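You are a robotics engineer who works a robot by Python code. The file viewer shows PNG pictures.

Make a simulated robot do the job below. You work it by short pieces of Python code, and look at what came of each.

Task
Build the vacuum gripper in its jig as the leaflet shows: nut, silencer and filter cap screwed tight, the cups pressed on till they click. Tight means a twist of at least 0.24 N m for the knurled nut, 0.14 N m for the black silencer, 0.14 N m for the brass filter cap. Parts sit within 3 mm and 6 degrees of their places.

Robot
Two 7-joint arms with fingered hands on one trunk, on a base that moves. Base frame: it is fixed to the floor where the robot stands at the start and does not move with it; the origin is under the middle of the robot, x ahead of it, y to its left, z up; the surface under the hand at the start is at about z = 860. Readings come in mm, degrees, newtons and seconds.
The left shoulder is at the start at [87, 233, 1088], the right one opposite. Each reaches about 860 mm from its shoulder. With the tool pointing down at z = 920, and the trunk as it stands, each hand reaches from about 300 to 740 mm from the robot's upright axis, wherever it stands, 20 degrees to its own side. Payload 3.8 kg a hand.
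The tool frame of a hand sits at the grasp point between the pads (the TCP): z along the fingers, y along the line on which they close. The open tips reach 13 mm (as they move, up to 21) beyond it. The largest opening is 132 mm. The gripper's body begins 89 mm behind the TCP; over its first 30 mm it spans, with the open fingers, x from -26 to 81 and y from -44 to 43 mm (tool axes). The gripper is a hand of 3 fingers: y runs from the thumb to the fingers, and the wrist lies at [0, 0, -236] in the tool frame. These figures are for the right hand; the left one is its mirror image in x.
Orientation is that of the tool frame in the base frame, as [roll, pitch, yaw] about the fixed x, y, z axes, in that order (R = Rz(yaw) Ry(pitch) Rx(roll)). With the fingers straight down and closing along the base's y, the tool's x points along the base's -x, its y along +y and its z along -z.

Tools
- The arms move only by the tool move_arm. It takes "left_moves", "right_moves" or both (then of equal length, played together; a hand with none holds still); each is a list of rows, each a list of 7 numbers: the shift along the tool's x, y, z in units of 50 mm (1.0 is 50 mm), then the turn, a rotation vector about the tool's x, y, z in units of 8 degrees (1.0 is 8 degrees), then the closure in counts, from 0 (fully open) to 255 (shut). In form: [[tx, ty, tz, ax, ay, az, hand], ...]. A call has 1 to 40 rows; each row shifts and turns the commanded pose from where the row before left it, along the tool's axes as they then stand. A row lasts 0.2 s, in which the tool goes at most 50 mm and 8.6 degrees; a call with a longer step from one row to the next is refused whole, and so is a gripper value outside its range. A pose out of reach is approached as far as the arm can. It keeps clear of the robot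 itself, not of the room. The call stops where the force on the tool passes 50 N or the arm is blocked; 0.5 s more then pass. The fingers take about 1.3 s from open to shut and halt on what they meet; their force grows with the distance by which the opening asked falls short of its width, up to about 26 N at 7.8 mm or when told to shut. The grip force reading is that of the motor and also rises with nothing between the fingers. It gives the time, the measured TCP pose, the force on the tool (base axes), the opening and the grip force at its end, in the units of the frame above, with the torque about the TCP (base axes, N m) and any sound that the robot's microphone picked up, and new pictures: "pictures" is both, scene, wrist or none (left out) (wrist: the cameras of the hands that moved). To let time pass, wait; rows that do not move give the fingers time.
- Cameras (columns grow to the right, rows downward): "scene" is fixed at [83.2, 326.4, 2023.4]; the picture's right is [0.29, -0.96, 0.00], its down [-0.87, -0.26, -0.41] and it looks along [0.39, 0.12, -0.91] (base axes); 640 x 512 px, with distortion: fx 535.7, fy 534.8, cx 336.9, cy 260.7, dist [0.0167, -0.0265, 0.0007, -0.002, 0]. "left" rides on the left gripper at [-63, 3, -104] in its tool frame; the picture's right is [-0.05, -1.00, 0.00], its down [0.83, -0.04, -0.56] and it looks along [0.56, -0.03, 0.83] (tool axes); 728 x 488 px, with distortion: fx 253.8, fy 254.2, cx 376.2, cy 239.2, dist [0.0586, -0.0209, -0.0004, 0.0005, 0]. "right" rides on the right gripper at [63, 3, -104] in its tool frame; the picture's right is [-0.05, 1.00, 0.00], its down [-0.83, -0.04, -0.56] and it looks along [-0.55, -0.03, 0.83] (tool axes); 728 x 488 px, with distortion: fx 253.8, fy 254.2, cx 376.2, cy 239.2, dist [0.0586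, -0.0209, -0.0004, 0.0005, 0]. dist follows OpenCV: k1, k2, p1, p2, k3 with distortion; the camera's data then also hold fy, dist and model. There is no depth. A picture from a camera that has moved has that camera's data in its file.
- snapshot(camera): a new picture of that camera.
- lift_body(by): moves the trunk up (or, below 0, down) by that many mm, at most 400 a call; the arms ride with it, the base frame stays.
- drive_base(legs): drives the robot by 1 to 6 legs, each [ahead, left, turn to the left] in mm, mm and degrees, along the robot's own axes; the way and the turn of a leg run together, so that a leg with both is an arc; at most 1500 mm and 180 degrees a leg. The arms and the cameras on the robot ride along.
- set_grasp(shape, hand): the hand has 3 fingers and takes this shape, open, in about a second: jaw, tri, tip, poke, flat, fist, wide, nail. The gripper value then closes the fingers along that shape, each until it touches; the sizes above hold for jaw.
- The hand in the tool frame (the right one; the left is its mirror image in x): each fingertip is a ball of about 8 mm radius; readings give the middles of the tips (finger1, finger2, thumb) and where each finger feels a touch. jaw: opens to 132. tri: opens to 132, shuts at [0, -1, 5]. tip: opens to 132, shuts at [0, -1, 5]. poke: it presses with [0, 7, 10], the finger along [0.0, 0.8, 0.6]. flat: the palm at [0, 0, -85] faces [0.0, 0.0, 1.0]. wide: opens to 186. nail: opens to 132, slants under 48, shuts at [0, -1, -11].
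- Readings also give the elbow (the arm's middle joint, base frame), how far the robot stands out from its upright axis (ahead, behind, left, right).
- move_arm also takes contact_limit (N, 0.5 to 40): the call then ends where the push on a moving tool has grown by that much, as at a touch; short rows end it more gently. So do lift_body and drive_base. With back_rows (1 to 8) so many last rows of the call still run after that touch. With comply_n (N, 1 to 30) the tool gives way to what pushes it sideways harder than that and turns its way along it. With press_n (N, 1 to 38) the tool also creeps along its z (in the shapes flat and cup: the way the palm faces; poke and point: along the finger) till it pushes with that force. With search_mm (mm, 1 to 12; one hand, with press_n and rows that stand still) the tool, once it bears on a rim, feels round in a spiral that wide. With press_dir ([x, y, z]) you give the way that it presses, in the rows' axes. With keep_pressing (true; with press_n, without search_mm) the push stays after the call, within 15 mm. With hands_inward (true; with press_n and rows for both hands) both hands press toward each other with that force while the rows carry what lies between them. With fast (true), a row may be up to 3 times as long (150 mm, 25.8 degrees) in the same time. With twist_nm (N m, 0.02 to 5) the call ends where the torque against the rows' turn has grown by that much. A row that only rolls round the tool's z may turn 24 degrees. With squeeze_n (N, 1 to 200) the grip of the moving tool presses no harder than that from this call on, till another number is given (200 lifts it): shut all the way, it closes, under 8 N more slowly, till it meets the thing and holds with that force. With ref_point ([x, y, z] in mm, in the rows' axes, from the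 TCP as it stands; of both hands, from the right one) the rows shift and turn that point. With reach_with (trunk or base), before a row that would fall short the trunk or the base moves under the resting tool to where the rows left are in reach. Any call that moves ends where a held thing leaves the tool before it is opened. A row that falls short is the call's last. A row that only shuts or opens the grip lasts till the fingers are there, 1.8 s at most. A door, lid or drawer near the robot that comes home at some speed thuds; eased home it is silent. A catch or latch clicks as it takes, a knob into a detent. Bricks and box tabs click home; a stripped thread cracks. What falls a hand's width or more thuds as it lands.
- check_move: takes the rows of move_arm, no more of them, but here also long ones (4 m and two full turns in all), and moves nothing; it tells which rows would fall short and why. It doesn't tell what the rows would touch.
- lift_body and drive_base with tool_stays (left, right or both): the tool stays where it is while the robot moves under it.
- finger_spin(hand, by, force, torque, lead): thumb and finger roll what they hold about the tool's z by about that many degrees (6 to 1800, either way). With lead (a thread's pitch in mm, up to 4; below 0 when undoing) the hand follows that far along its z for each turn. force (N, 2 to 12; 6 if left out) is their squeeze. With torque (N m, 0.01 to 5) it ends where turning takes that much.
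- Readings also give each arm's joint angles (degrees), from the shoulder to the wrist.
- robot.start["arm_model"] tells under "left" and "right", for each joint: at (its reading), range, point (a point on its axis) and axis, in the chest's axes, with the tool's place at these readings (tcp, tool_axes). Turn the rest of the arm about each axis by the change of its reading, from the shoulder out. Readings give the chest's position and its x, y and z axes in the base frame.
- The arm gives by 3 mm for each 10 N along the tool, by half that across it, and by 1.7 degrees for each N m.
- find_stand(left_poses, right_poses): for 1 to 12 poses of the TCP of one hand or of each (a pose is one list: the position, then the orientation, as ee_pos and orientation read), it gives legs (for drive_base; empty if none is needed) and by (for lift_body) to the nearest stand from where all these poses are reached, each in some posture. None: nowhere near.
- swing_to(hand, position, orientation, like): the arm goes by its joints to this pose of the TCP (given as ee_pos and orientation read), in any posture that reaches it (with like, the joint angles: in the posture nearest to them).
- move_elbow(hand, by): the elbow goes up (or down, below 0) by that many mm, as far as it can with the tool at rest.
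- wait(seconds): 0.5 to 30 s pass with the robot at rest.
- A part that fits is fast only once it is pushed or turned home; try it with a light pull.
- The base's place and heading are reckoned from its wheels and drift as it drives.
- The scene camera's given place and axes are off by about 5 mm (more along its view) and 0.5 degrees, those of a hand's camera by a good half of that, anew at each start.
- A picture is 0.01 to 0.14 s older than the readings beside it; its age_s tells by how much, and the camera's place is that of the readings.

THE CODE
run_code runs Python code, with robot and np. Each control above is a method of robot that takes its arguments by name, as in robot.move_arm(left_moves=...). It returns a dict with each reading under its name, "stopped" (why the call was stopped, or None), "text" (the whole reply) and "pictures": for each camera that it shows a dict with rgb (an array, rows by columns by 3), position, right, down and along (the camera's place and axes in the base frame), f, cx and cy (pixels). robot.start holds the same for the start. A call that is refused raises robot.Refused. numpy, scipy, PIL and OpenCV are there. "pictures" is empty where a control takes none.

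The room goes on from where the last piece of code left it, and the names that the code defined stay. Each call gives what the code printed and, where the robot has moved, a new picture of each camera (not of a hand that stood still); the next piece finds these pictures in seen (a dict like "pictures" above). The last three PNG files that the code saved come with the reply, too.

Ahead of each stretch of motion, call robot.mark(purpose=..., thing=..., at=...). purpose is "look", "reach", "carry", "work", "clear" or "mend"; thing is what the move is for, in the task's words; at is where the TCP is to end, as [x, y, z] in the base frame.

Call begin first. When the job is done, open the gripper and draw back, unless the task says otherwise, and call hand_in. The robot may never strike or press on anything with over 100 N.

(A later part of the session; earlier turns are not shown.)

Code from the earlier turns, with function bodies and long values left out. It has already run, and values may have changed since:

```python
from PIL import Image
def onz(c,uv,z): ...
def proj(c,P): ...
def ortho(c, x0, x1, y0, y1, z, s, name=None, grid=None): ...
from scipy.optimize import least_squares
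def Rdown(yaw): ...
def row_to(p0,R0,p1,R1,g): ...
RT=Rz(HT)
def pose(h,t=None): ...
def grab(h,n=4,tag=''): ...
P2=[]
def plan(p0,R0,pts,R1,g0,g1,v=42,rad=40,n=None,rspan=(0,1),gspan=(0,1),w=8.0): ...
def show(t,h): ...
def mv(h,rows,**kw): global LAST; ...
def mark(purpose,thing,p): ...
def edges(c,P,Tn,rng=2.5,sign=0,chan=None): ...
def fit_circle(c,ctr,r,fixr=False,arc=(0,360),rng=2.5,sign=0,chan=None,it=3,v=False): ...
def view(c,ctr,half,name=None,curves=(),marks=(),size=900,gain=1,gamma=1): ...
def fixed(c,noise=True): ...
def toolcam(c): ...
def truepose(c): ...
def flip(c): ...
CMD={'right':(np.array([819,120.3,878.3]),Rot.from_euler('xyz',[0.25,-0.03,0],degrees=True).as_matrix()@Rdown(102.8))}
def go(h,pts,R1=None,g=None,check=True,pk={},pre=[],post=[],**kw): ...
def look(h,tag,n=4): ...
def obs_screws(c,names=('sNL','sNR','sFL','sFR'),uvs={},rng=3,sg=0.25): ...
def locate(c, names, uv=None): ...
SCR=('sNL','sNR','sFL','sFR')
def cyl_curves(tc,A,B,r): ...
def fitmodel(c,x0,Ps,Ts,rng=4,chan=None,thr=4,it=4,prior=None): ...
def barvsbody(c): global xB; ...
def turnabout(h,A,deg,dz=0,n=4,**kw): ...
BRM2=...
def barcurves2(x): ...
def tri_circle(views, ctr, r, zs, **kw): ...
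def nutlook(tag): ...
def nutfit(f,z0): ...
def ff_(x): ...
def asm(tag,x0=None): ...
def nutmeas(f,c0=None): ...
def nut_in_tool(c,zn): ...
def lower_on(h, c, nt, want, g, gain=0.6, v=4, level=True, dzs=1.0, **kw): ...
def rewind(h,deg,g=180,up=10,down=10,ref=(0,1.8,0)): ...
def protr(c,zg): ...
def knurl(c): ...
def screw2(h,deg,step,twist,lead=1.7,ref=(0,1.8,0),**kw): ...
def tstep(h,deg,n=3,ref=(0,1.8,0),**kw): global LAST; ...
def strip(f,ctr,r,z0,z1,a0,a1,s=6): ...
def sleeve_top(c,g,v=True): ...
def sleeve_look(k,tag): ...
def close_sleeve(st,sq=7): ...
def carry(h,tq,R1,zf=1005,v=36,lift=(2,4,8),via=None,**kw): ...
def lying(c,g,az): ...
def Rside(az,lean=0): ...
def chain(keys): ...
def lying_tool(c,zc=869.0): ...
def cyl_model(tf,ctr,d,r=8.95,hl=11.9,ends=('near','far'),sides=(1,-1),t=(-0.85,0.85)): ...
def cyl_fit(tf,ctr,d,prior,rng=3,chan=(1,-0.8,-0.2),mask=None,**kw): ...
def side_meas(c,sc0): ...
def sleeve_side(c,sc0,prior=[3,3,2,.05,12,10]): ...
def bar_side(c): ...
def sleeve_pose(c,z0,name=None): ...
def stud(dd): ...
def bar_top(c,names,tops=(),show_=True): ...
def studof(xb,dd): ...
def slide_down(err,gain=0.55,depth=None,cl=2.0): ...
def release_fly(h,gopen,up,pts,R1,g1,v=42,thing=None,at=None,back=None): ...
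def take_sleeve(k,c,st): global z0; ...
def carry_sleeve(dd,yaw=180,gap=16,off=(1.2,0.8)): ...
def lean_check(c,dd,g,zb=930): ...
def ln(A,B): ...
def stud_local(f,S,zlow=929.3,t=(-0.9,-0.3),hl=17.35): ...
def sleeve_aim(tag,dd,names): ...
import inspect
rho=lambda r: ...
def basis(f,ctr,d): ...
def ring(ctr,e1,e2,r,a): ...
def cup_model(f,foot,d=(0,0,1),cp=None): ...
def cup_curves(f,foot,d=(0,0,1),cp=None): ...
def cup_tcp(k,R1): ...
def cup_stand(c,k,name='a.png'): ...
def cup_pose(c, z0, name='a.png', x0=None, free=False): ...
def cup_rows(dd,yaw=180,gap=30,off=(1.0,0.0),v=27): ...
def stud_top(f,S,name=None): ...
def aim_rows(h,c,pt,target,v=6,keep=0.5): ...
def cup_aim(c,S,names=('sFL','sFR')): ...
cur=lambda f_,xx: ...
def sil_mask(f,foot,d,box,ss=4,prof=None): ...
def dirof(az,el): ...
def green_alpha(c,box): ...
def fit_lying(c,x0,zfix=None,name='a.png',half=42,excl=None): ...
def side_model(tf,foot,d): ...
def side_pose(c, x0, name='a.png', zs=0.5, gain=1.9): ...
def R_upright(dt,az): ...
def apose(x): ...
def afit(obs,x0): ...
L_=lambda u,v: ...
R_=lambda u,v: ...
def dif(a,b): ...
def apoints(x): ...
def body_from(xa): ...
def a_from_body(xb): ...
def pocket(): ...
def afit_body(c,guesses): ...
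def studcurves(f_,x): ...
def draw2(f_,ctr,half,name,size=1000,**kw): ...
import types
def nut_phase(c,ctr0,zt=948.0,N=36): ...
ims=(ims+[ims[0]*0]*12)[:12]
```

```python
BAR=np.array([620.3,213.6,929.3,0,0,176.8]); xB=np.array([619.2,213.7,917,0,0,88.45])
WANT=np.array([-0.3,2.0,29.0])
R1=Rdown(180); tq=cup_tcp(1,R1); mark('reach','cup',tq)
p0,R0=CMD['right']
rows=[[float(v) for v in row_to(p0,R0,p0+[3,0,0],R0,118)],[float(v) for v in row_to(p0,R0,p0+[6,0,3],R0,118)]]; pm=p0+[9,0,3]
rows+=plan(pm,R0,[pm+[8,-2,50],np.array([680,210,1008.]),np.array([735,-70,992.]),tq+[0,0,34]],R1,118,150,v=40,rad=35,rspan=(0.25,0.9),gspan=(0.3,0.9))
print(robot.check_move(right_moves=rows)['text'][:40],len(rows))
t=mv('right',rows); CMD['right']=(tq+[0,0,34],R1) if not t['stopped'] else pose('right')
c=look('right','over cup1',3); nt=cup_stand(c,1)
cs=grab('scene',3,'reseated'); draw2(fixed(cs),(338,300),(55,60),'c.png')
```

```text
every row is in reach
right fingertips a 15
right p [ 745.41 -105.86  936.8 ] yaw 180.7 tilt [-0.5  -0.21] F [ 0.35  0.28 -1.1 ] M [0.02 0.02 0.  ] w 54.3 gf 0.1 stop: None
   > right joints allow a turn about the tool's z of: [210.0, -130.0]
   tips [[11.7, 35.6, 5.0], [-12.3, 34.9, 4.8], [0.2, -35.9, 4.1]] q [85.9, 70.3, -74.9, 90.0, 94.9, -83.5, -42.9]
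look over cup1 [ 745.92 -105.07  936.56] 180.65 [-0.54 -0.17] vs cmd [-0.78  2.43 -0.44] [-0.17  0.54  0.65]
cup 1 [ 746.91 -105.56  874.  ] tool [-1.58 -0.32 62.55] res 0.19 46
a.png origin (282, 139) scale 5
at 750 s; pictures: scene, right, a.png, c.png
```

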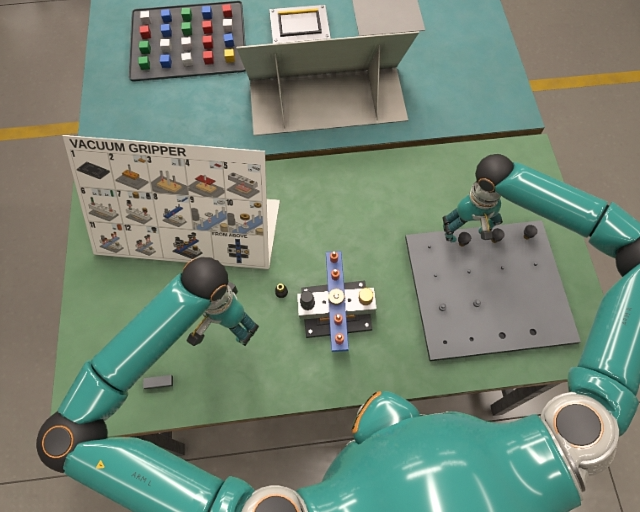

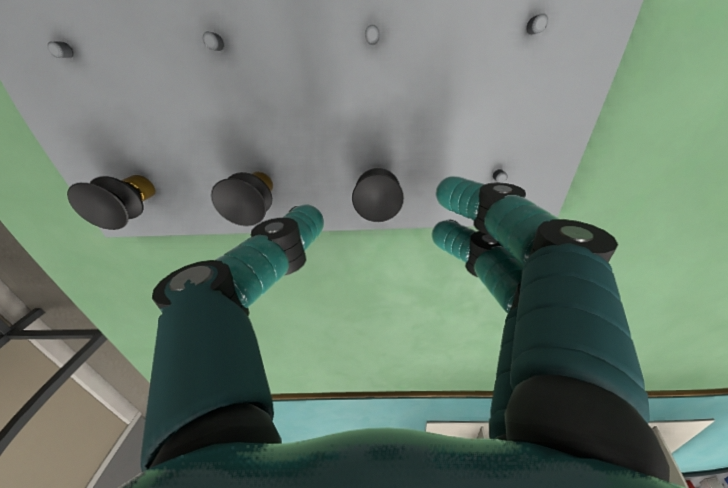

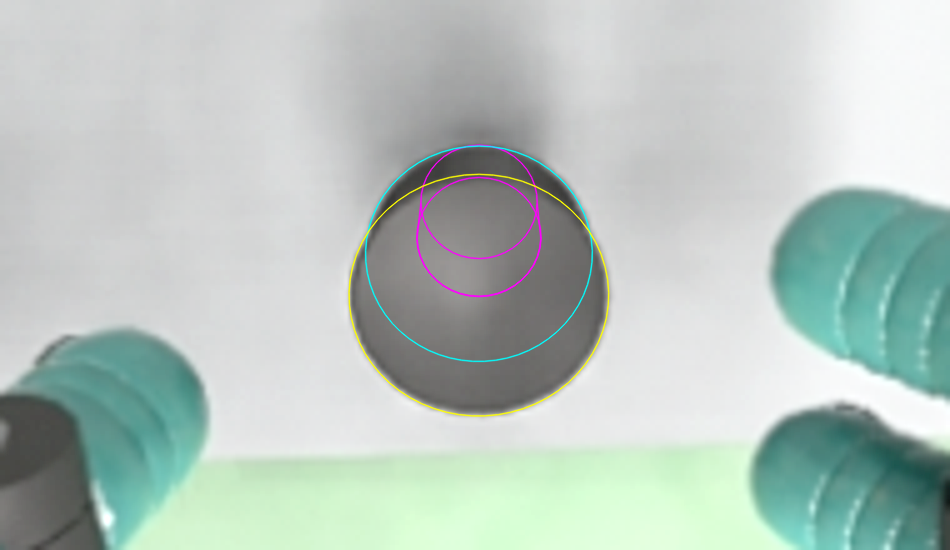

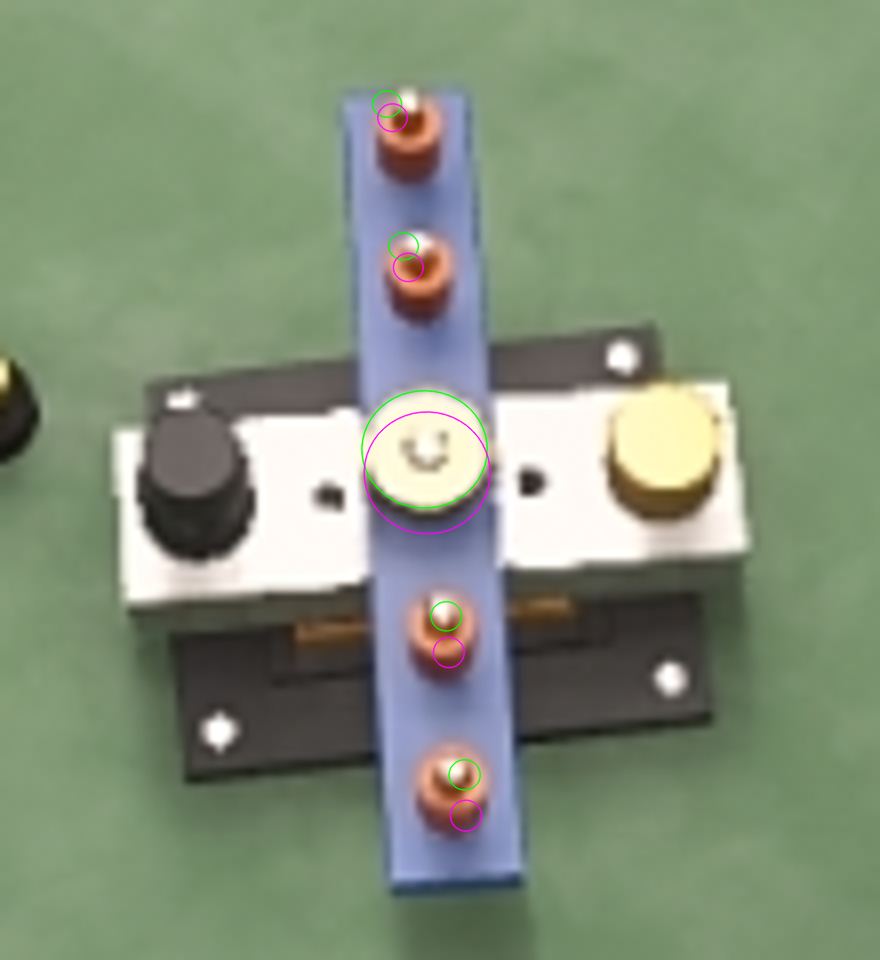

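```python
t=lower_on('right',c,nt,WANT,174,gain=0.65,v=8,dzs=1.0,contact_limit=3)
c=look('right','at cup1',3); nt=cup_stand(c,1)
```

```text
right p [ 745.92 -107.41  902.3 ] yaw 180.7 tilt [-0.   0.1] F [0.13 0.05 1.3 ] M [-0.    0.02  0.01] w 41.2 gf 0.0 stop: None
   > right joints allow a turn about the tool's z of: [210.0, -130.0]
   tips [[12.3, 29.4, 5.1], [-12.0, 27.8, 4.9], [0.4, -30.5, 3.9]] q [82.5, 69.4, -75.4, 89.5, 92.6, -79.7, -43.1]
asked [  0.47  -1.62 -33.56]
look at cup1 [ 746.75 -107.14  902.36] 180.65 [0.03 0.14] vs cmd [ 0.37 -0.45 -0.64] [ 0.14 -0.03 -0.  ]
cup 1 [ 745.24 -105.51  874.  ] tool [ 1.51  1.58 28.36] res 0.31 43
a.png origin (286, 161) scale 5
at 752 s; pictures: scene, right, a.png
```

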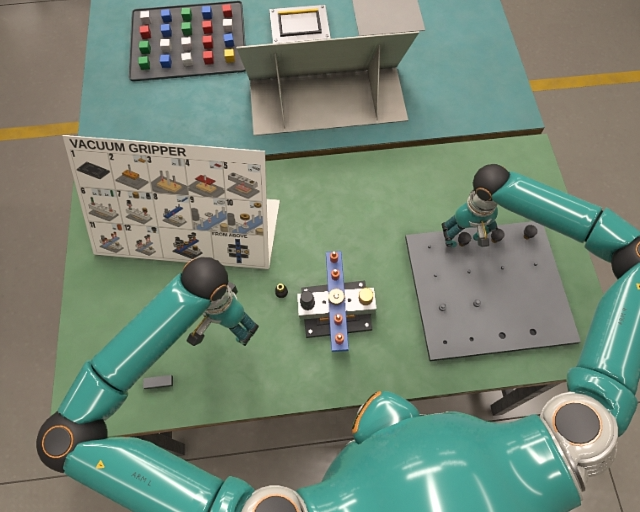

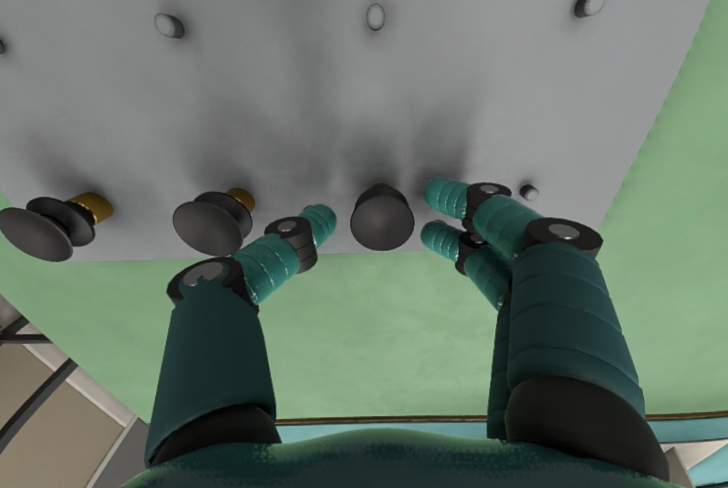

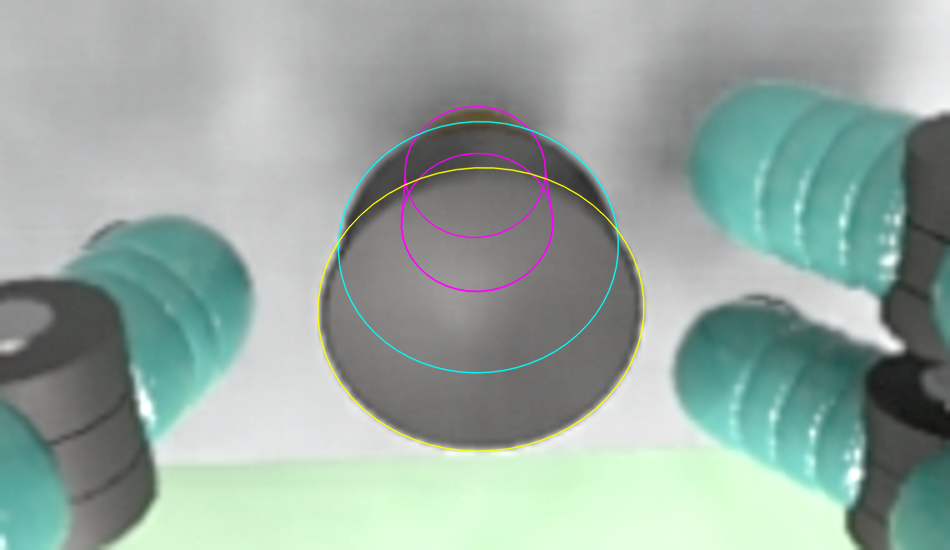

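```python
def lip_fit(c,r=15.0,x0=(0,-1.8,3.0),v=True):
    tf=flip(toolcam(c)); x=np.array(x0,float); a=np.linspace(-180,180,120,endpoint=False)
    def mod(x): e1,e2,d=basis(tf,x,[0,0,1]); return ring(x,e1,e2,r,a)
    for it in range(6):
        P,Tn=mod(x); e,s_,n=edges(tf,P,Tn,5 if it<1 else (2.5 if it<3 else 1.5)); ok=s_>0.1*np.percentile(s_,70)
        s=least_squares(lambda y:rho(((proj(tf,mod(y)[0])-e)*n).sum(1)[ok]),x); x=s.x
    res=((proj(tf,mod(x)[0])-e)*n).sum(1); sg=np.sign(((proj(tf,P)-proj(tf,x))*n).sum(1)); res=-res*sg
    p,R=truepose(c); w=p+R@(x*[1,-1,-1])
    if v: print(c['tag'],'lip',np.round(x*[1,-1,-1],2),'world z %.1f'%w[2],'res',np.round([np.median(res[k*10:k*10+10]) for k in range(12)],1))
    return x*[1,-1,-1]
for i in (210,211,212,213,214): lip_fit(P2[i],x0=(0.7,-0.4,-30) if i==210 else (0,-1.8,3))
lip_fit(P2[-3],x0=(-1.5,0.3,-30)); lip_fit(c);
```

```text
over cup0 lip [-0.14  0.47 31.13] world z 905.4 res [-0.  -0.   0.   0.1  0.7 -0.9 -1.1  0.2  0.1  0.1 -0.  -0. ]
at cup0 lip [-0.63  2.46 -0.3 ] world z 906.8 res [ 0.1 -0.1 -0.  -0.1 -0.1  0.  -1.5 -1.5 -0.   0.  -0.   0.3]
cup0 gripped lip [-0.94  2.26 -0.97] world z 905.9 res [-0.1  0.  -1.1  0.  -0.   0.1 -1.4 -1.2 -1.1  0.1  0.  -0. ]
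cup0 gripped 2 lip [-2.66  1.34 -3.56] world z 904.2 res [ 0.   0.   0.6  0.4  1.3 -0.1  0.  -0.  -0.1  0.5 -0.  -0.2]
cup0 over lip [-2.71  1.62 -3.25] world z 1024.9 res [-0.1  0.1  0.4 -0.1  0.5 -0.   0.  -0.  -0.2  0.4  0.  -0.1]
over cup1 lip [-2.35 -0.41 31.46] world z 905.1 res [-0.1 -0.   0.   0.3  0.5 -0.2 -0.3  0.1  0.5  0.1 -0.1 -0.1]
at cup1 lip [ 0.77  1.69 -3.42] world z 905.8 res [-0.1  0.   0.   0.1  0.3 -0.2 -1.5 -1.5  0.   0.1  0.   0. ]
at 752 s; pictures: none, as the robot has not moved
```

```python
t=mv('right',[[0.4/50,0,0,0,0,0,188],[0,0,0,0,0,0,255],[0,0,0,0,0,0,255],[0,0,0,0,0,0,255]],squeeze_n=4); CMD['right']=(CMD['right'][0]+[-0.4,0,0],CMD['right'][1])
c=look('right','cup1 gripped',3); p,R=truepose(c); zl=p[2]-906.0; print('zl',zl)
lip_fit(c); lip,foot,xc=cup_pose(c,zl)
```

```text
right p [ 747.95 -106.57  903.9 ] yaw 180.7 tilt [0.1 0.1] F [-0.42 -0.69  0.5 ] M [ 0.01 -0.01  0.04] w 23.3 gf 2.8 stop: None
   > right_touch: [[8.1, 14.5, 4.8], [-6.6, 11.7, 5.1], [0.9, -12.5, 3.7]]
   > right joints allow a turn about the tool's z of: [210.0, -130.0]
   tips [[11.1, 20.6, 5.1], [-11.3, 17.1, 5.8], [-0.1, -20.7, 3.4]] q [82.6, 69.3, -75.3, 89.3, 92.7, -79.8, -43.3]
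look cup1 gripped [ 748.4  -106.5   903.75] 180.71 [0.07 0.18] vs cmd [2.42 0.18 0.75] [ 0.18 -0.07  0.06]
zl -2.2490003307739244
cup1 gripped lip [ 1.56  0.84 -2.34] world z 906.1 res [ 0.   0.1 -1.   0.1 -1.5 -0.  -1.5 -0.6 -1.3  0.2 -0.1 -0.1]
cup1 gripped lip [ 1.7  0.8 -2.5] foot [ 1.64  1.05 30.3 ] lean [ 0.1 -0.4] rad [ 8.   14.   14.99] res [0.1, 0.13, 0.18] [11, 17, 48]
a.png origin (318, 164) scale 8
at 754 s; pictures: scene, right, a.png
```

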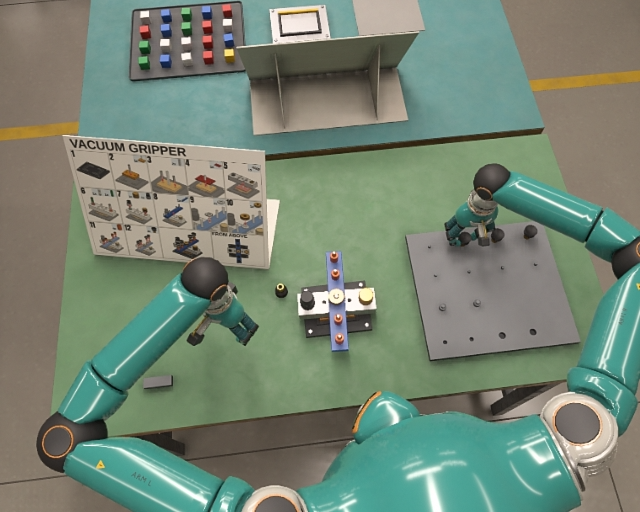

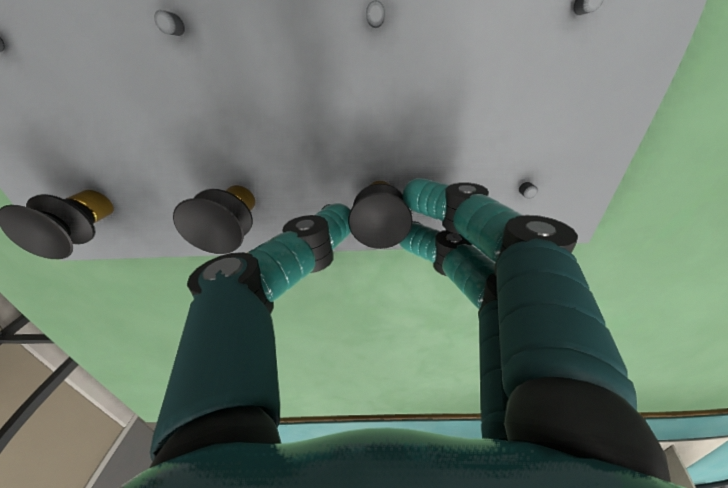

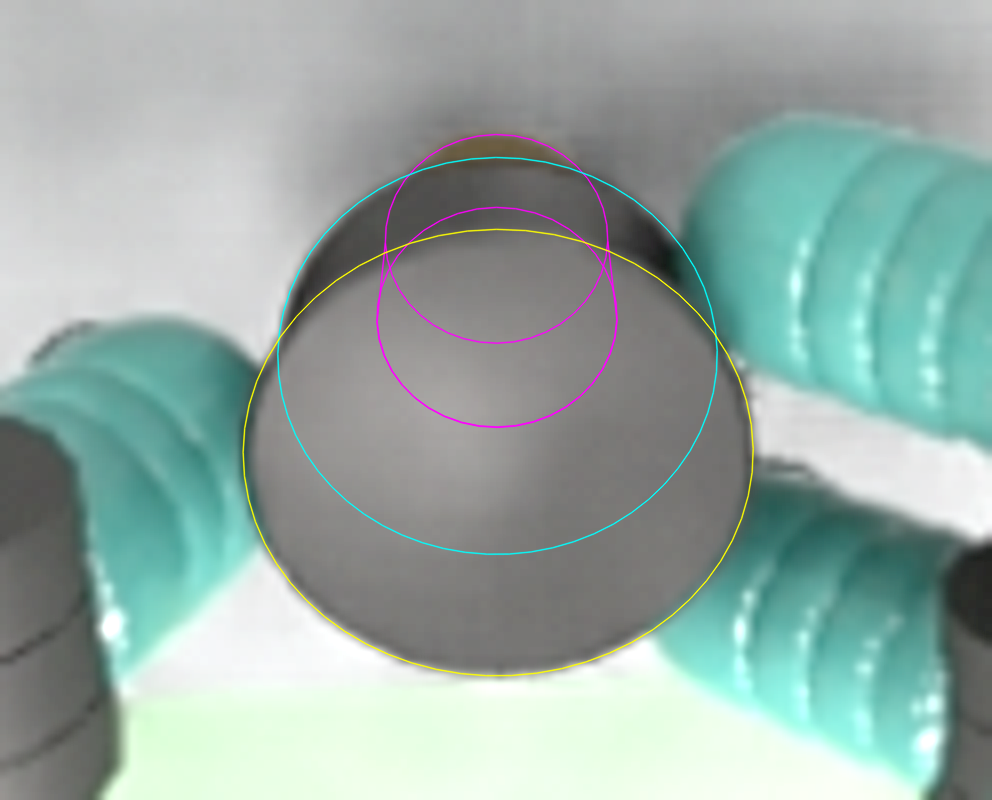

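```python
zl=-2.45
def cup_rows(dd,foot,yaw=180,gap=30,off=(1.0,0.5),v=26):
    S=stud(dd); R1=Rdown(yaw); tq=S-R1@foot; tq[2]=964+foot[2]+gap; tq[:2]+=off
    mark('carry','cup',[tq[0],tq[1],953+foot[2]]); p0,R0=CMD['right']
    pre=[[0,0,-x/50,0,0,0,255] for x in (2,5,9)]; pm=p0+R0@np.array([0,0,-16.])
    rows=pre+plan(pm,R0,[pm+[-5,10,70],np.array([tq[0]*0.8+p0[0]*0.2,120,tq[2]+3]),tq],R1,255,255,v=v,rad=55)
    return rows,tq,R1
rr,tq,R1=cup_rows(-53,foot)
print(robot.check_move(right_moves=rr)['text'][:30],len(rr))
t=mv('right',rr); CMD['right']=(tq,R1) if not t['stopped'] else pose('right')
c=look('right','cup1 over',3)
lip_fit(c); lip,foot,xc=cup_pose(c,zl,name='b.png',x0=xc)
obs_screws(c,('sNL','sNR'),rng=3); locate(c,SCR); f=fixed(c); p,R=truepose(c)
S1,S2=stud_top(f,stud(-53),'a.png'); print('foot',p+R@foot,'lean',np.degrees((R@(lip-foot))[:2]/32.8))
```

```text
every row is in reach
right fi 21
right p [ 569.1  216.1 1025.5] yaw 180.2 tilt [0.1 0.2] F [ 0.05 -0.13 -0.2 ] M [-0.03 -0.02 -0.02] w 23.3 gf 3.6 stop: None
   > right_touch: [[8.4, 14.2, 5.1], [-7.2, 12.2, 4.9], [0.9, -13.1, 3.7]]
   > right joints allow a turn about the tool's z of: [200.0, -180.0]
   tips [[11.1, 20.6, 5.1], [-11.3, 17.1, 5.8], [-0.1, -20.7, 3.4]] q [107.8, 33.0, -72.8, 98.7, 100.7, -90.7, 8.3]
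look cup1 over [ 569.83  216.3  1025.19] 180.19 [0.11 0.19] vs cmd [-0.19  0.29  0.89] [ 0.19 -0.11  0.19]
cup1 over lip [-0.33  0.84  0.1 ] world z 1025.1 res [-0.1  0.2 -0.4  0.7  0.1 -0.1 -0.   0.4  0.4  0.4 -0.  -0.1]
cup1 over lip [ 1.23  0.87 -2.72] foot [ 2.75  1.11 30.04] lean [-2.6 -0.4] rad [ 8.   14.01 14.92] res [0.44, 0.19, 0.12] [4, 15, 54]
b.png origin (318, 164) scale 8
cup1 over sNL [-0.49  0.98  0.  ] r 4.82 rms 0.18
cup1 over sNR [-0.76  0.93  0.  ] r 4.87 rms 0.14
n [ 0.43 -0.62 -0.01 -0.06 -0.03  0.01] res [-0.38 -0.32 -0.03  0.57]
   stud circle [568.74 215.74 964.  ] r 3.12 rms 0.20 silhouette [568.42 216.65] res 0.23 model [567.38 216.56 964.  ]
a.png origin (355, 147) scale 16
foot [567.65 216.76 995.18] lean [ 2.5  -0.55]
at 759 s; pictures: scene, right, b.png, a.png
```

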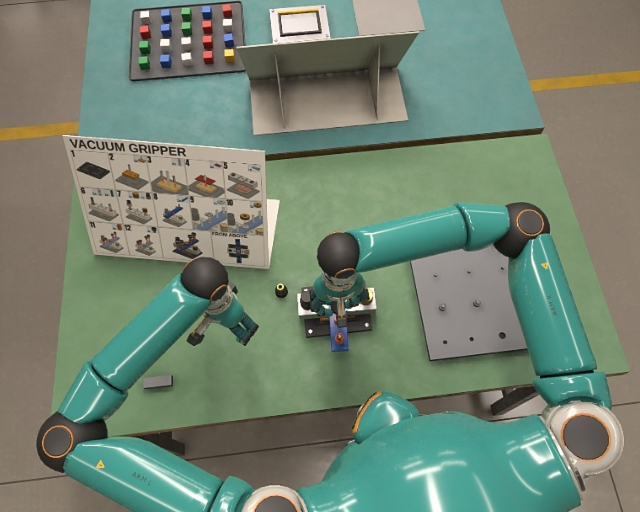

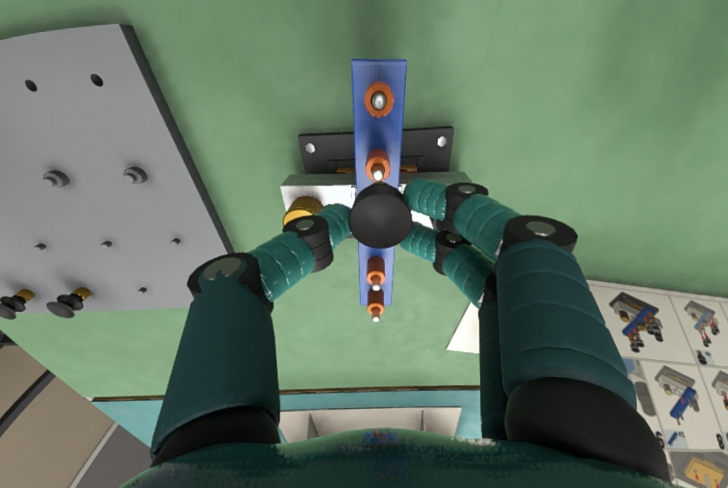

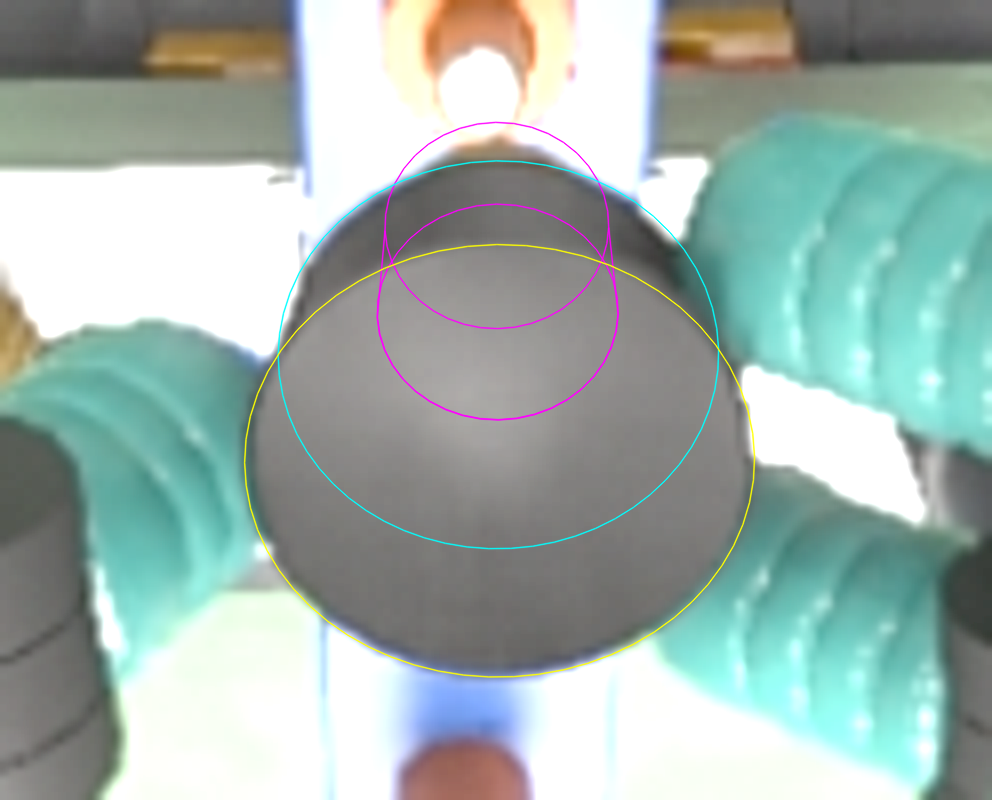

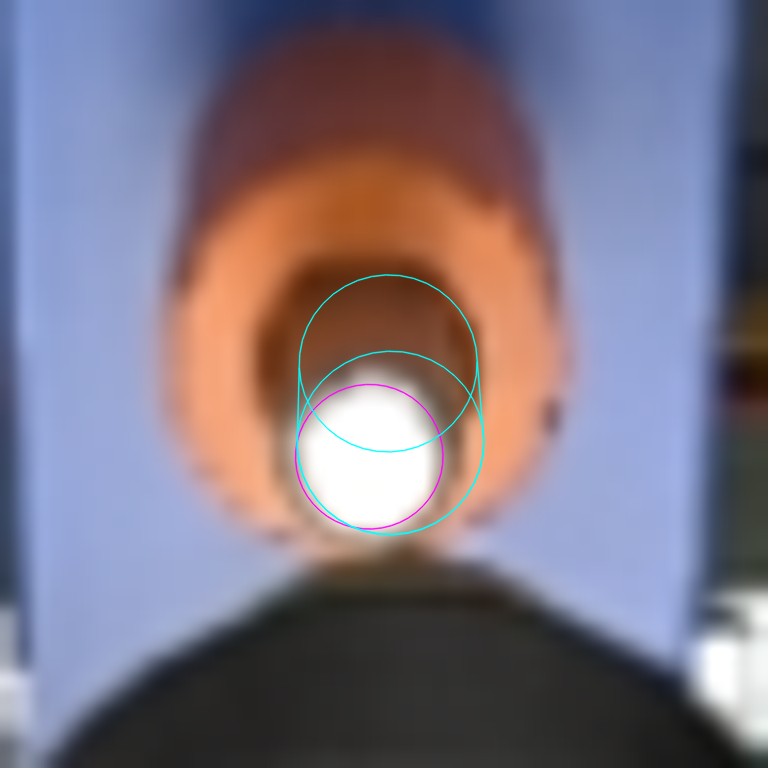

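```python
foot=np.array([1.64,1.05,30.3]); lip=np.array([1.7,0.8,-2.5])
for dd in (-96,-53,53,96): print(dd,fit_circle(f,stud(dd)+[1,-0.5,0],3.1,rng=2.5,it=4))
xr_,r_,n_=fitmodel(f,BAR,*BRM2,rng=3,chan=(0,-1,1),it=5,prior=[2,2,.05,.05,.05,3]); print('bar',np.round(xr_,2),r_,n_,studof(xr_,-53))
print('foot',p+R@foot)
```

```text
-96 (array([526.54, 218.1 , 964.  ]), np.float64(2.6854657157436965), np.float64(0.318842312598586))
-53 (array([568.73, 215.74, 964.  ]), np.float64(3.110933727483436), np.float64(0.19503718519162647))
53 (array([673.1 , 209.77, 964.  ]), np.float64(3.3935950495021436), np.float64(0.10961671835757363))
96 (array([716.08, 207.49, 964.  ]), np.float64(3.3686699427161235), np.float64(0.2941446325771613))
bar [620.52 212.78 930.61   0.02  -0.89 176.78] 0.19874031715293197 160 [567.61 215.76 965.31]
foot [568.76 216.7  994.92]
at 759 s; pictures: none, as the robot has not moved
```

```python
SX=np.array([568.4,215.75,964.])
def foot_fit(c,foot0,name=None):
    # the stem's visible rim, depth held
    tf=flip(toolcam(c)); F_=np.array([1,-1,-1.]); x=(foot0*F_)[:2].copy(); z=-foot0[2]
    def mod(x): q=np.r_[x,z]; e1,e2,d=basis(tf,q,[0,0,1]); return ring(q,e1,e2,8.0,np.linspace(-40,40,15))
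    for it in range(4):
        P,Tn=mod(x); e,s_,n=edges(tf,P,Tn,1.3); ok=s_>0.2*np.percentile(s_,70)
        s=least_squares(lambda y:np.r_[rho(((proj(tf,mod(y)[0])-e)*n).sum(1)[ok]),(y-(foot0*F_)[:2])*0.3],x); x=s.x
    return np.r_[x,z]*F_,np.median(np.abs(s.fun[:-2])),int(ok.sum())
def cup_aim(c,S,names):
    lip_=lip_fit(c,v=False,x0=lip*[1,-1,-1]); print('   lip',np.round(lip_,2),'foot rim',foot_fit(c,foot))
    obs_screws(c,names,rng=3); locate(c,SCR); f=fixed(c); p,R=truepose(c); err=S-(p+R@foot)
    print('   err',np.round(err,2),'lean',np.round(np.degrees((R@(lip-foot))[:2]/32.8),1))
    view(f,S,(45,50),'a.png',curves=[cyl_curves(f,S-[0,0,10.8],S,4)]+cup_curves(f,p+R@foot,R@(lip-foot)),size=900,gain=1.2,gamma=0.8)
    return err
rr,pr=aim_rows('right',c,foot,SX+[0,0,5],v=5,keep=0.3)
t=mv('right',rr,contact_limit=2); CMD['right']=(pr,CMD['right'][1]) if not t['stopped'] else pose('right')
c=look('right','cup1 near',3); err=cup_aim(c,SX,('sNL','sNR'))
```

```text
right p [571.28 214.14 998.1 ] yaw 180.2 tilt [0.1 0.3] F [-0.28  0.35 -0.7 ] M [ 0.04 -0.02  0.  ] w 23.3 gf 3.3 stop: None
   > right_touch: [[8.3, 14.1, 5.2], [-7.9, 11.2, 4.6], [1.1, -12.6, 3.5]]
   > right joints allow a turn about the tool's z of: [200.0, -180.0]
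   tips [[11.1, 20.6, 5.1], [-11.3, 17.1, 5.8], [-0.1, -20.7, 3.4]] q [105.3, 32.7, -74.3, 99.7, 98.0, -88.9, 8.6]
look cup1 near [570.68 214.59 998.59] 180.19 [0.11 0.27] vs cmd [ 1.08 -0.56 -0.06] [ 0.27 -0.11  0.19]
   lip [-0.05  0.98 -0.26] foot rim (array([ 1.07,  1.06, 30.3 ]), np.float64(0.16484717768305973), 6)
cup1 near sNL [-0.35  0.28  0.  ] r 4.80 rms 0.12
cup1 near sNR [-0.71  0.46  0.  ] r 4.92 rms 0.11
n [ 0.33 -0.24  0.19 -0.03 -0.03  0.04] res [ 0.01 -0.48 -0.16  0.73]
   err [-1.09  0.24 -4.51] lean [-0.2 -0.7]
a.png origin (335, 139) scale 9
at 761 s; pictures: scene, right, a.png
```

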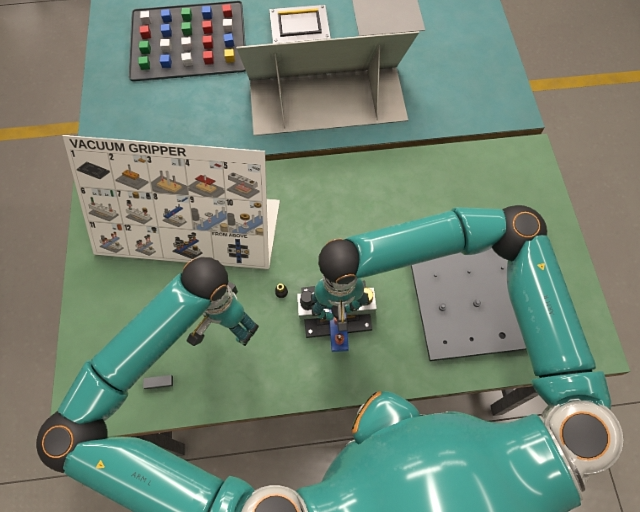

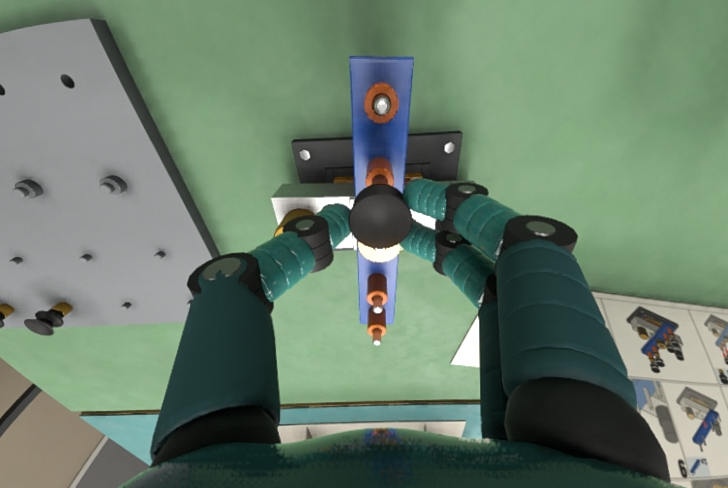

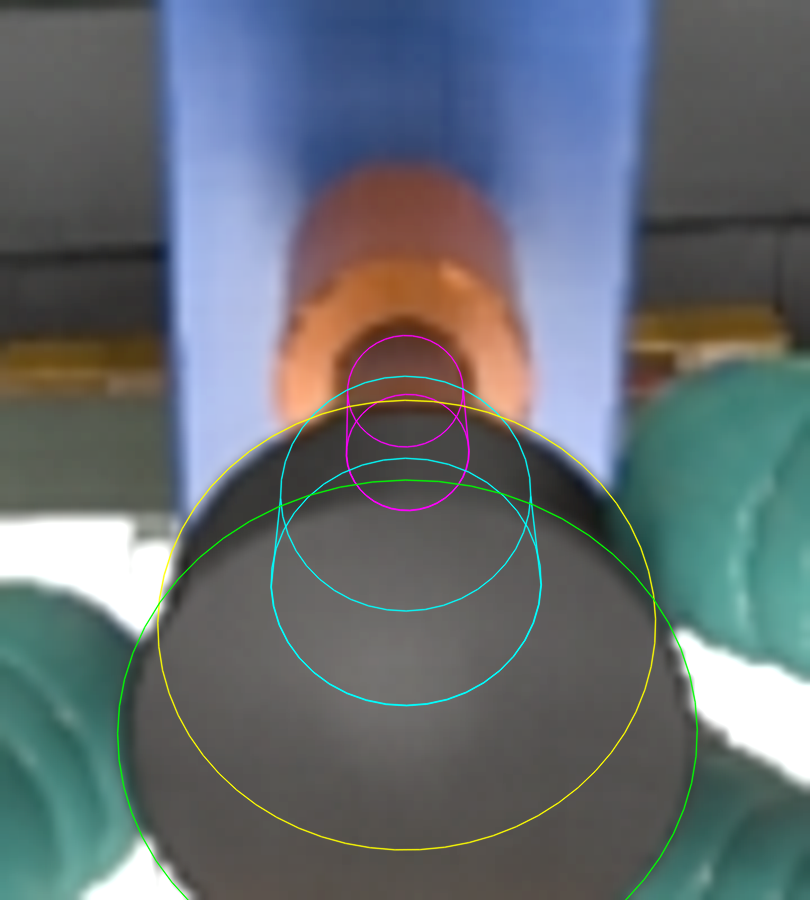

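```python
def creep(dxy,dz,step=0.55,cl=2.0,first=1.2):
    p0,R0=CMD['right']; dn=R0.T@np.array([0,0,-1.])
    n=int(np.ceil((dz-first)/step)); st=(dz-first)/n
    rows=[[float(v) for v in row_to(p0,R0,p0+np.r_[dxy,-first],R0,255)]]+[[float(v) for v in dn*st/50]+[0,0,0,255]]*n
    t=mv('right',rows,contact_limit=cl); CMD['right']=(pose('right')[0],R0) if t['stopped'] else (p0+np.r_[dxy,-dz],R0)
    print([l for l in t['text'].split('\n') if 'heard' in l]); return t
mark('work','cup (press on the near inner stud)',[569.5,214.7,983.3])
t=creep(err[:2]*0.6,14.0)
c=look('right','cup1 creep',2); err=cup_aim(c,SX,('sNL','sNR'))
```

```text
right p [572.04 215.33 984.7 ] yaw 180.2 tilt [0.1 0.3] F [-0.63 -0.92 -0.1 ] M [ 0.01 -0.    0.03] w 22.9 gf 3.1 stop: None
   > right_touch: [[8.6, 14.1, 4.7], [-6.6, 11.2, 5.4], [1.1, -12.6, 4.2]]
   > right joints allow a turn about the tool's z of: [200.0, -180.0]
   tips [[11.4, 18.8, 5.3], [-11.3, 17.1, 5.8], [-0.1, -20.7, 3.4]] q [104.8, 32.2, -76.2, 99.6, 97.1, -86.9, 8.6]
[]
look cup1 creep [572.54 215.95 984.78] 180.17 [0.19 0.27] vs cmd [3.59 0.65 0.14] [ 0.27 -0.19  0.17]
   lip [ 1.21  0.63 -1.89] foot rim (array([ 2.17,  0.53, 30.3 ]), np.float64(0.08885359448244504), 13)
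cup1 creep sNL [1.57 0.88 0.  ] r 4.81 rms 0.15
cup1 creep sNR [1.29 0.53 0.  ] r 4.91 rms 0.12
n [-0.97 -0.5  -0.39 -0.05  0.07  0.02] res [-0.32 -0.78 -0.01  0.21]
   err [-1.46 -0.8   9.99] lean [-0.2 -0.7]
a.png origin (333, 149) scale 9
at 766 s; pictures: scene, right, a.png
```

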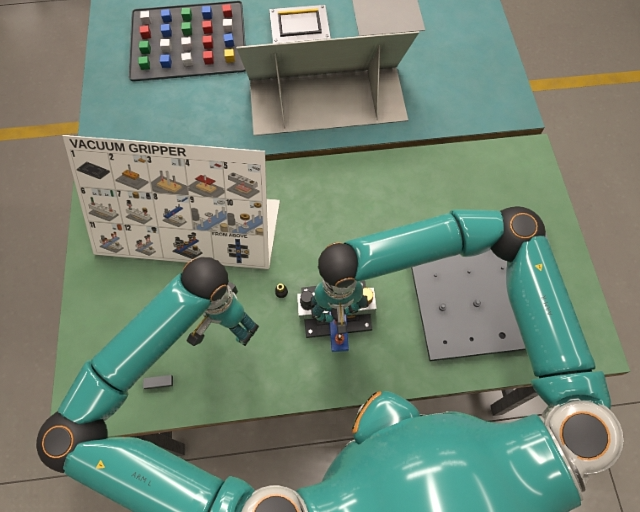

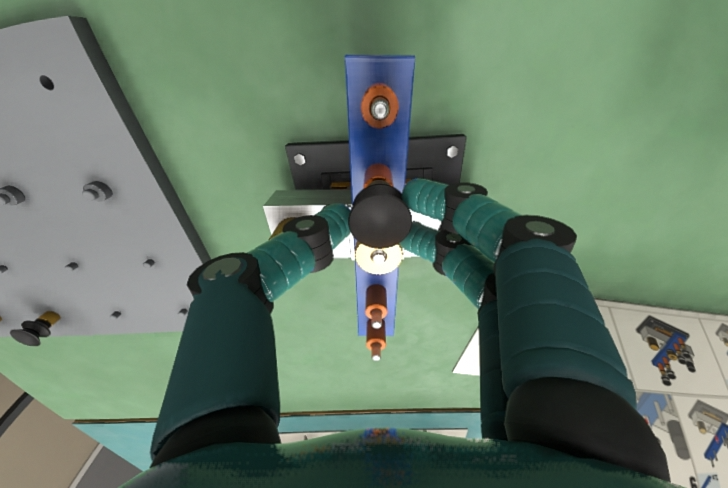

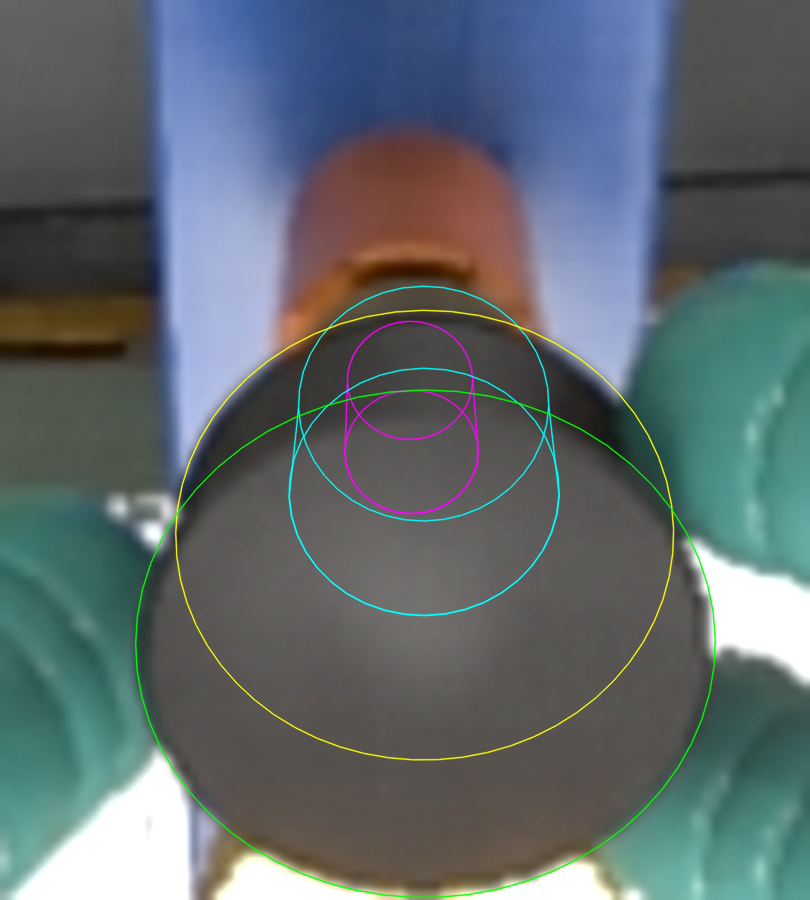

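```python
t=creep(np.array([-0.6,-0.3]),5.5,step=0.4,cl=7.0,first=0.3)
t2=robot.wait(seconds=0.5); LAST=t2; show(t2,'right'); print(RT.T@np.array(t2['right_mean force']),[l for l in t2['text'].split('\n') if 'heard' in l])
c=look('right','cup1 press',2); err=cup_aim(c,SX,('sNL','sNR'))
```

```text
right p [571.21 214.94 981.7 ] yaw 180.2 tilt [0.1 0.3] F [-0.13 -0.05  4.5 ] M [0.01 0.02 0.01] w 23.2 gf 3.6 stop: None
   > right_touch: [[7.8, 13.9, 5.0], [-7.9, 10.6, 5.1], [0.6, -13.6, 4.1]]
   > right joints allow a turn about the tool's z of: [160.0, -180.0]
   > heard: snap
   tips [[11.4, 18.8, 5.3], [-11.8, 16.8, 5.2], [-0.1, -20.7, 3.4]] q [104.4, 32.2, -76.4, 99.9, 96.7, -86.7, 8.8]
['heard: snap']
right p [571.21 214.94 981.5 ] yaw 180.2 tilt [0.1 0.3] F [-0.76  0.01  4.9 ] M [-0.01  0.01  0.02] w 23.2 gf 3.8 stop: None
   > right_touch: [[7.6, 14.6, 4.4], [-8.5, 10.6, 5.2], [1.2, -14.2, 4.0]]
   tips [[11.4, 18.8, 5.3], [-11.8, 16.8, 5.2], [-0.1, -20.7, 3.4]] q [104.4, 32.2, -76.4, 99.9, 96.7, -86.6, 8.8]
[ 0.18 -0.04  5.33] []
look cup1 press [571.1  215.79 980.87] 180.20 [0.14 0.28] vs cmd [2.75 0.8  1.73] [ 0.28 -0.14  0.2 ]
   lip [ 1.66  0.6  -4.75] foot rim (array([ 1.61,  0.35, 30.3 ]), np.float64(0.13518894439581305), 6)
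cup1 press sNL [0.49 0.74 0.  ] r 4.80 rms 0.13
cup1 press sNR [0.3  0.64 0.  ] r 4.92 rms 0.12
n [-0.27 -0.5  -0.11 -0.04  0.02  0.01] res [-0.21 -0.42 -0.09  0.27]
   err [-0.81 -0.65 13.56] lean [-0.2 -0.7]
a.png origin (334, 153) scale 9
at 770 s; pictures: scene, right, a.png
```

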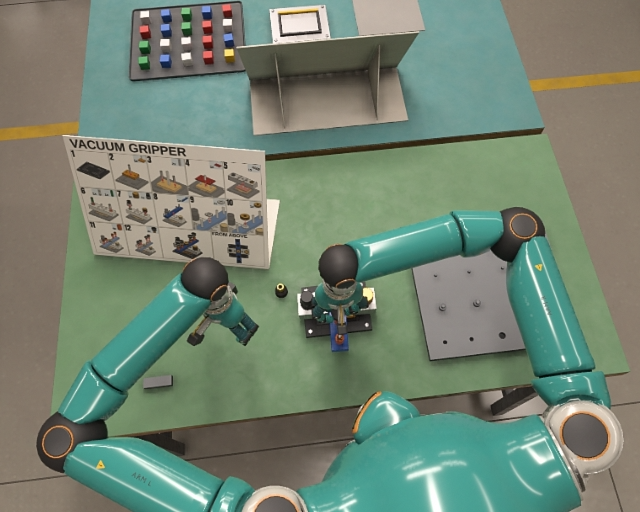

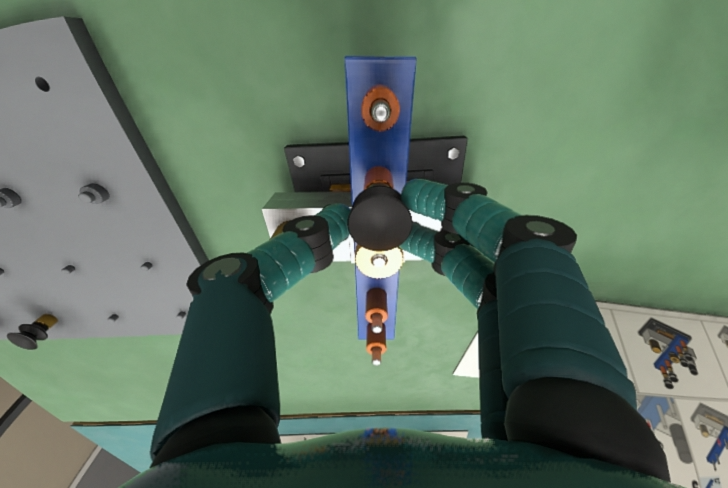

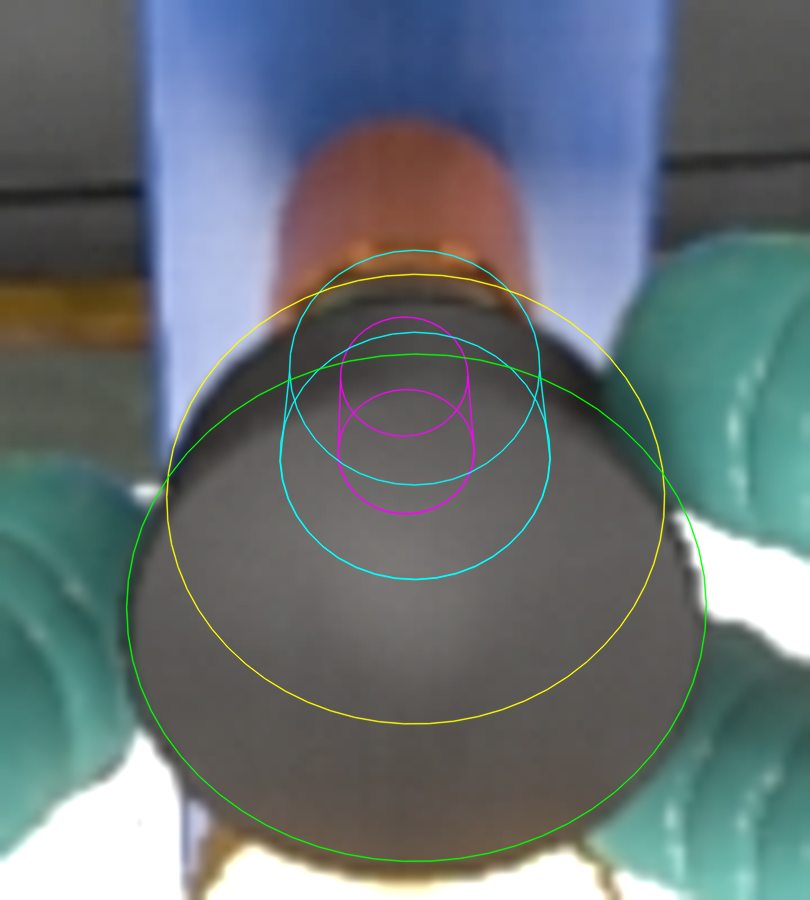

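```python
def pull(dz,n=4):
    p0,R0=CMD['right']; up=R0.T@np.array([0,0,1.])
    t=mv('right',[[float(v) for v in up*dz/n/50]+[0,0,0,255]]*n+[[0]*6+[255]]*3); CMD['right']=(p0+[0,0,dz],R0)
    print('mean',np.round(RT.T@np.array(t['right_mean force']),2),[l for l in t['text'].split('\n') if 'heard' in l]); return t
mark('work','cup (light pull)',CMD['right'][0]+[0,0,3.4])
t=pull(3.4)
```

```text
right p [569.61 214.56 983.1 ] yaw 180.2 tilt [0.1 0.3] F [-0.05  0.13 -1.4 ] M [ 0.02 -0.04  0.04] w 22.9 gf 2.7 stop: None
   > right_touch: [[7.8, 13.9, 5.3], [-7.4, 11.6, 4.6], [0.8, -13.2, 3.5]]
   > right joints allow a turn about the tool's z of: [160.0, -180.0]
   tips [[12.5, 19.6, 4.5], [-12.5, 17.4, 4.4], [-0.1, -20.7, 3.4]] q [104.5, 32.3, -76.2, 99.9, 96.8, -86.8, 8.8]
mean [ 0.2   0.24 -1.44] []
at 771 s; pictures: scene
```

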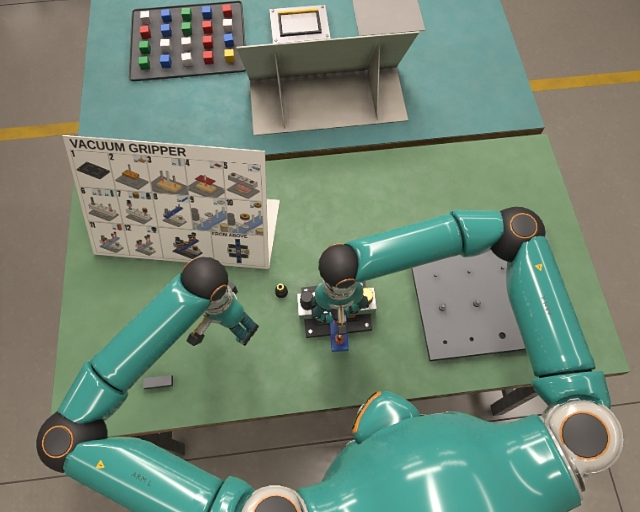

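```python
WANT=np.array([-0.3,1.8,28.0])
def to_cup(k):
    R1=Rdown(180); tq=cup_tcp(k,R1); mark('reach','cup',tq); p0=CMD['right'][0]
    t=release_fly('right',178,1026,[np.array([728,tq[1]+35,1000.]),tq+[0,-1,35]],R1,150)
    c=look('right','over cup%d'%k,3); nt=cup_stand(c,k); return c,nt
c,nt=to_cup(2)
cs=grab('scene',3,'cup1 on'); view(cs,(338,300),(55,60),'c.png',size=960);
```

```text
right p [ 746.91 -187.67  937.4 ] yaw 180.2 tilt [-0.   0.3] F [-0.16 -0.36  0.5 ] M [ 0.04 -0.01  0.02] w 53.6 gf 0.1 stop: None
   > right joints allow a turn about the tool's z of: [220.0, -120.0]
   tips [[11.7, 34.8, 4.9], [-12.3, 35.4, 5.2], [0.5, -36.0, 4.0]] q [82.1, 79.0, -74.4, 88.2, 96.8, -81.3, -53.4]
[]
look over cup2 [ 747.76 -187.36  937.51] 180.17 [0.08 0.27] vs cmd [1.06 0.74 0.51] [ 0.27 -0.08  0.17]
cup 2 [ 746.75 -185.19  874.  ] tool [ 1.1   1.87 63.52] res 0.27 48
a.png origin (286, 134) scale 5
c.png origin (283, 240) scale 8
at 776 s; pictures: scene, right, a.png, c.png
```

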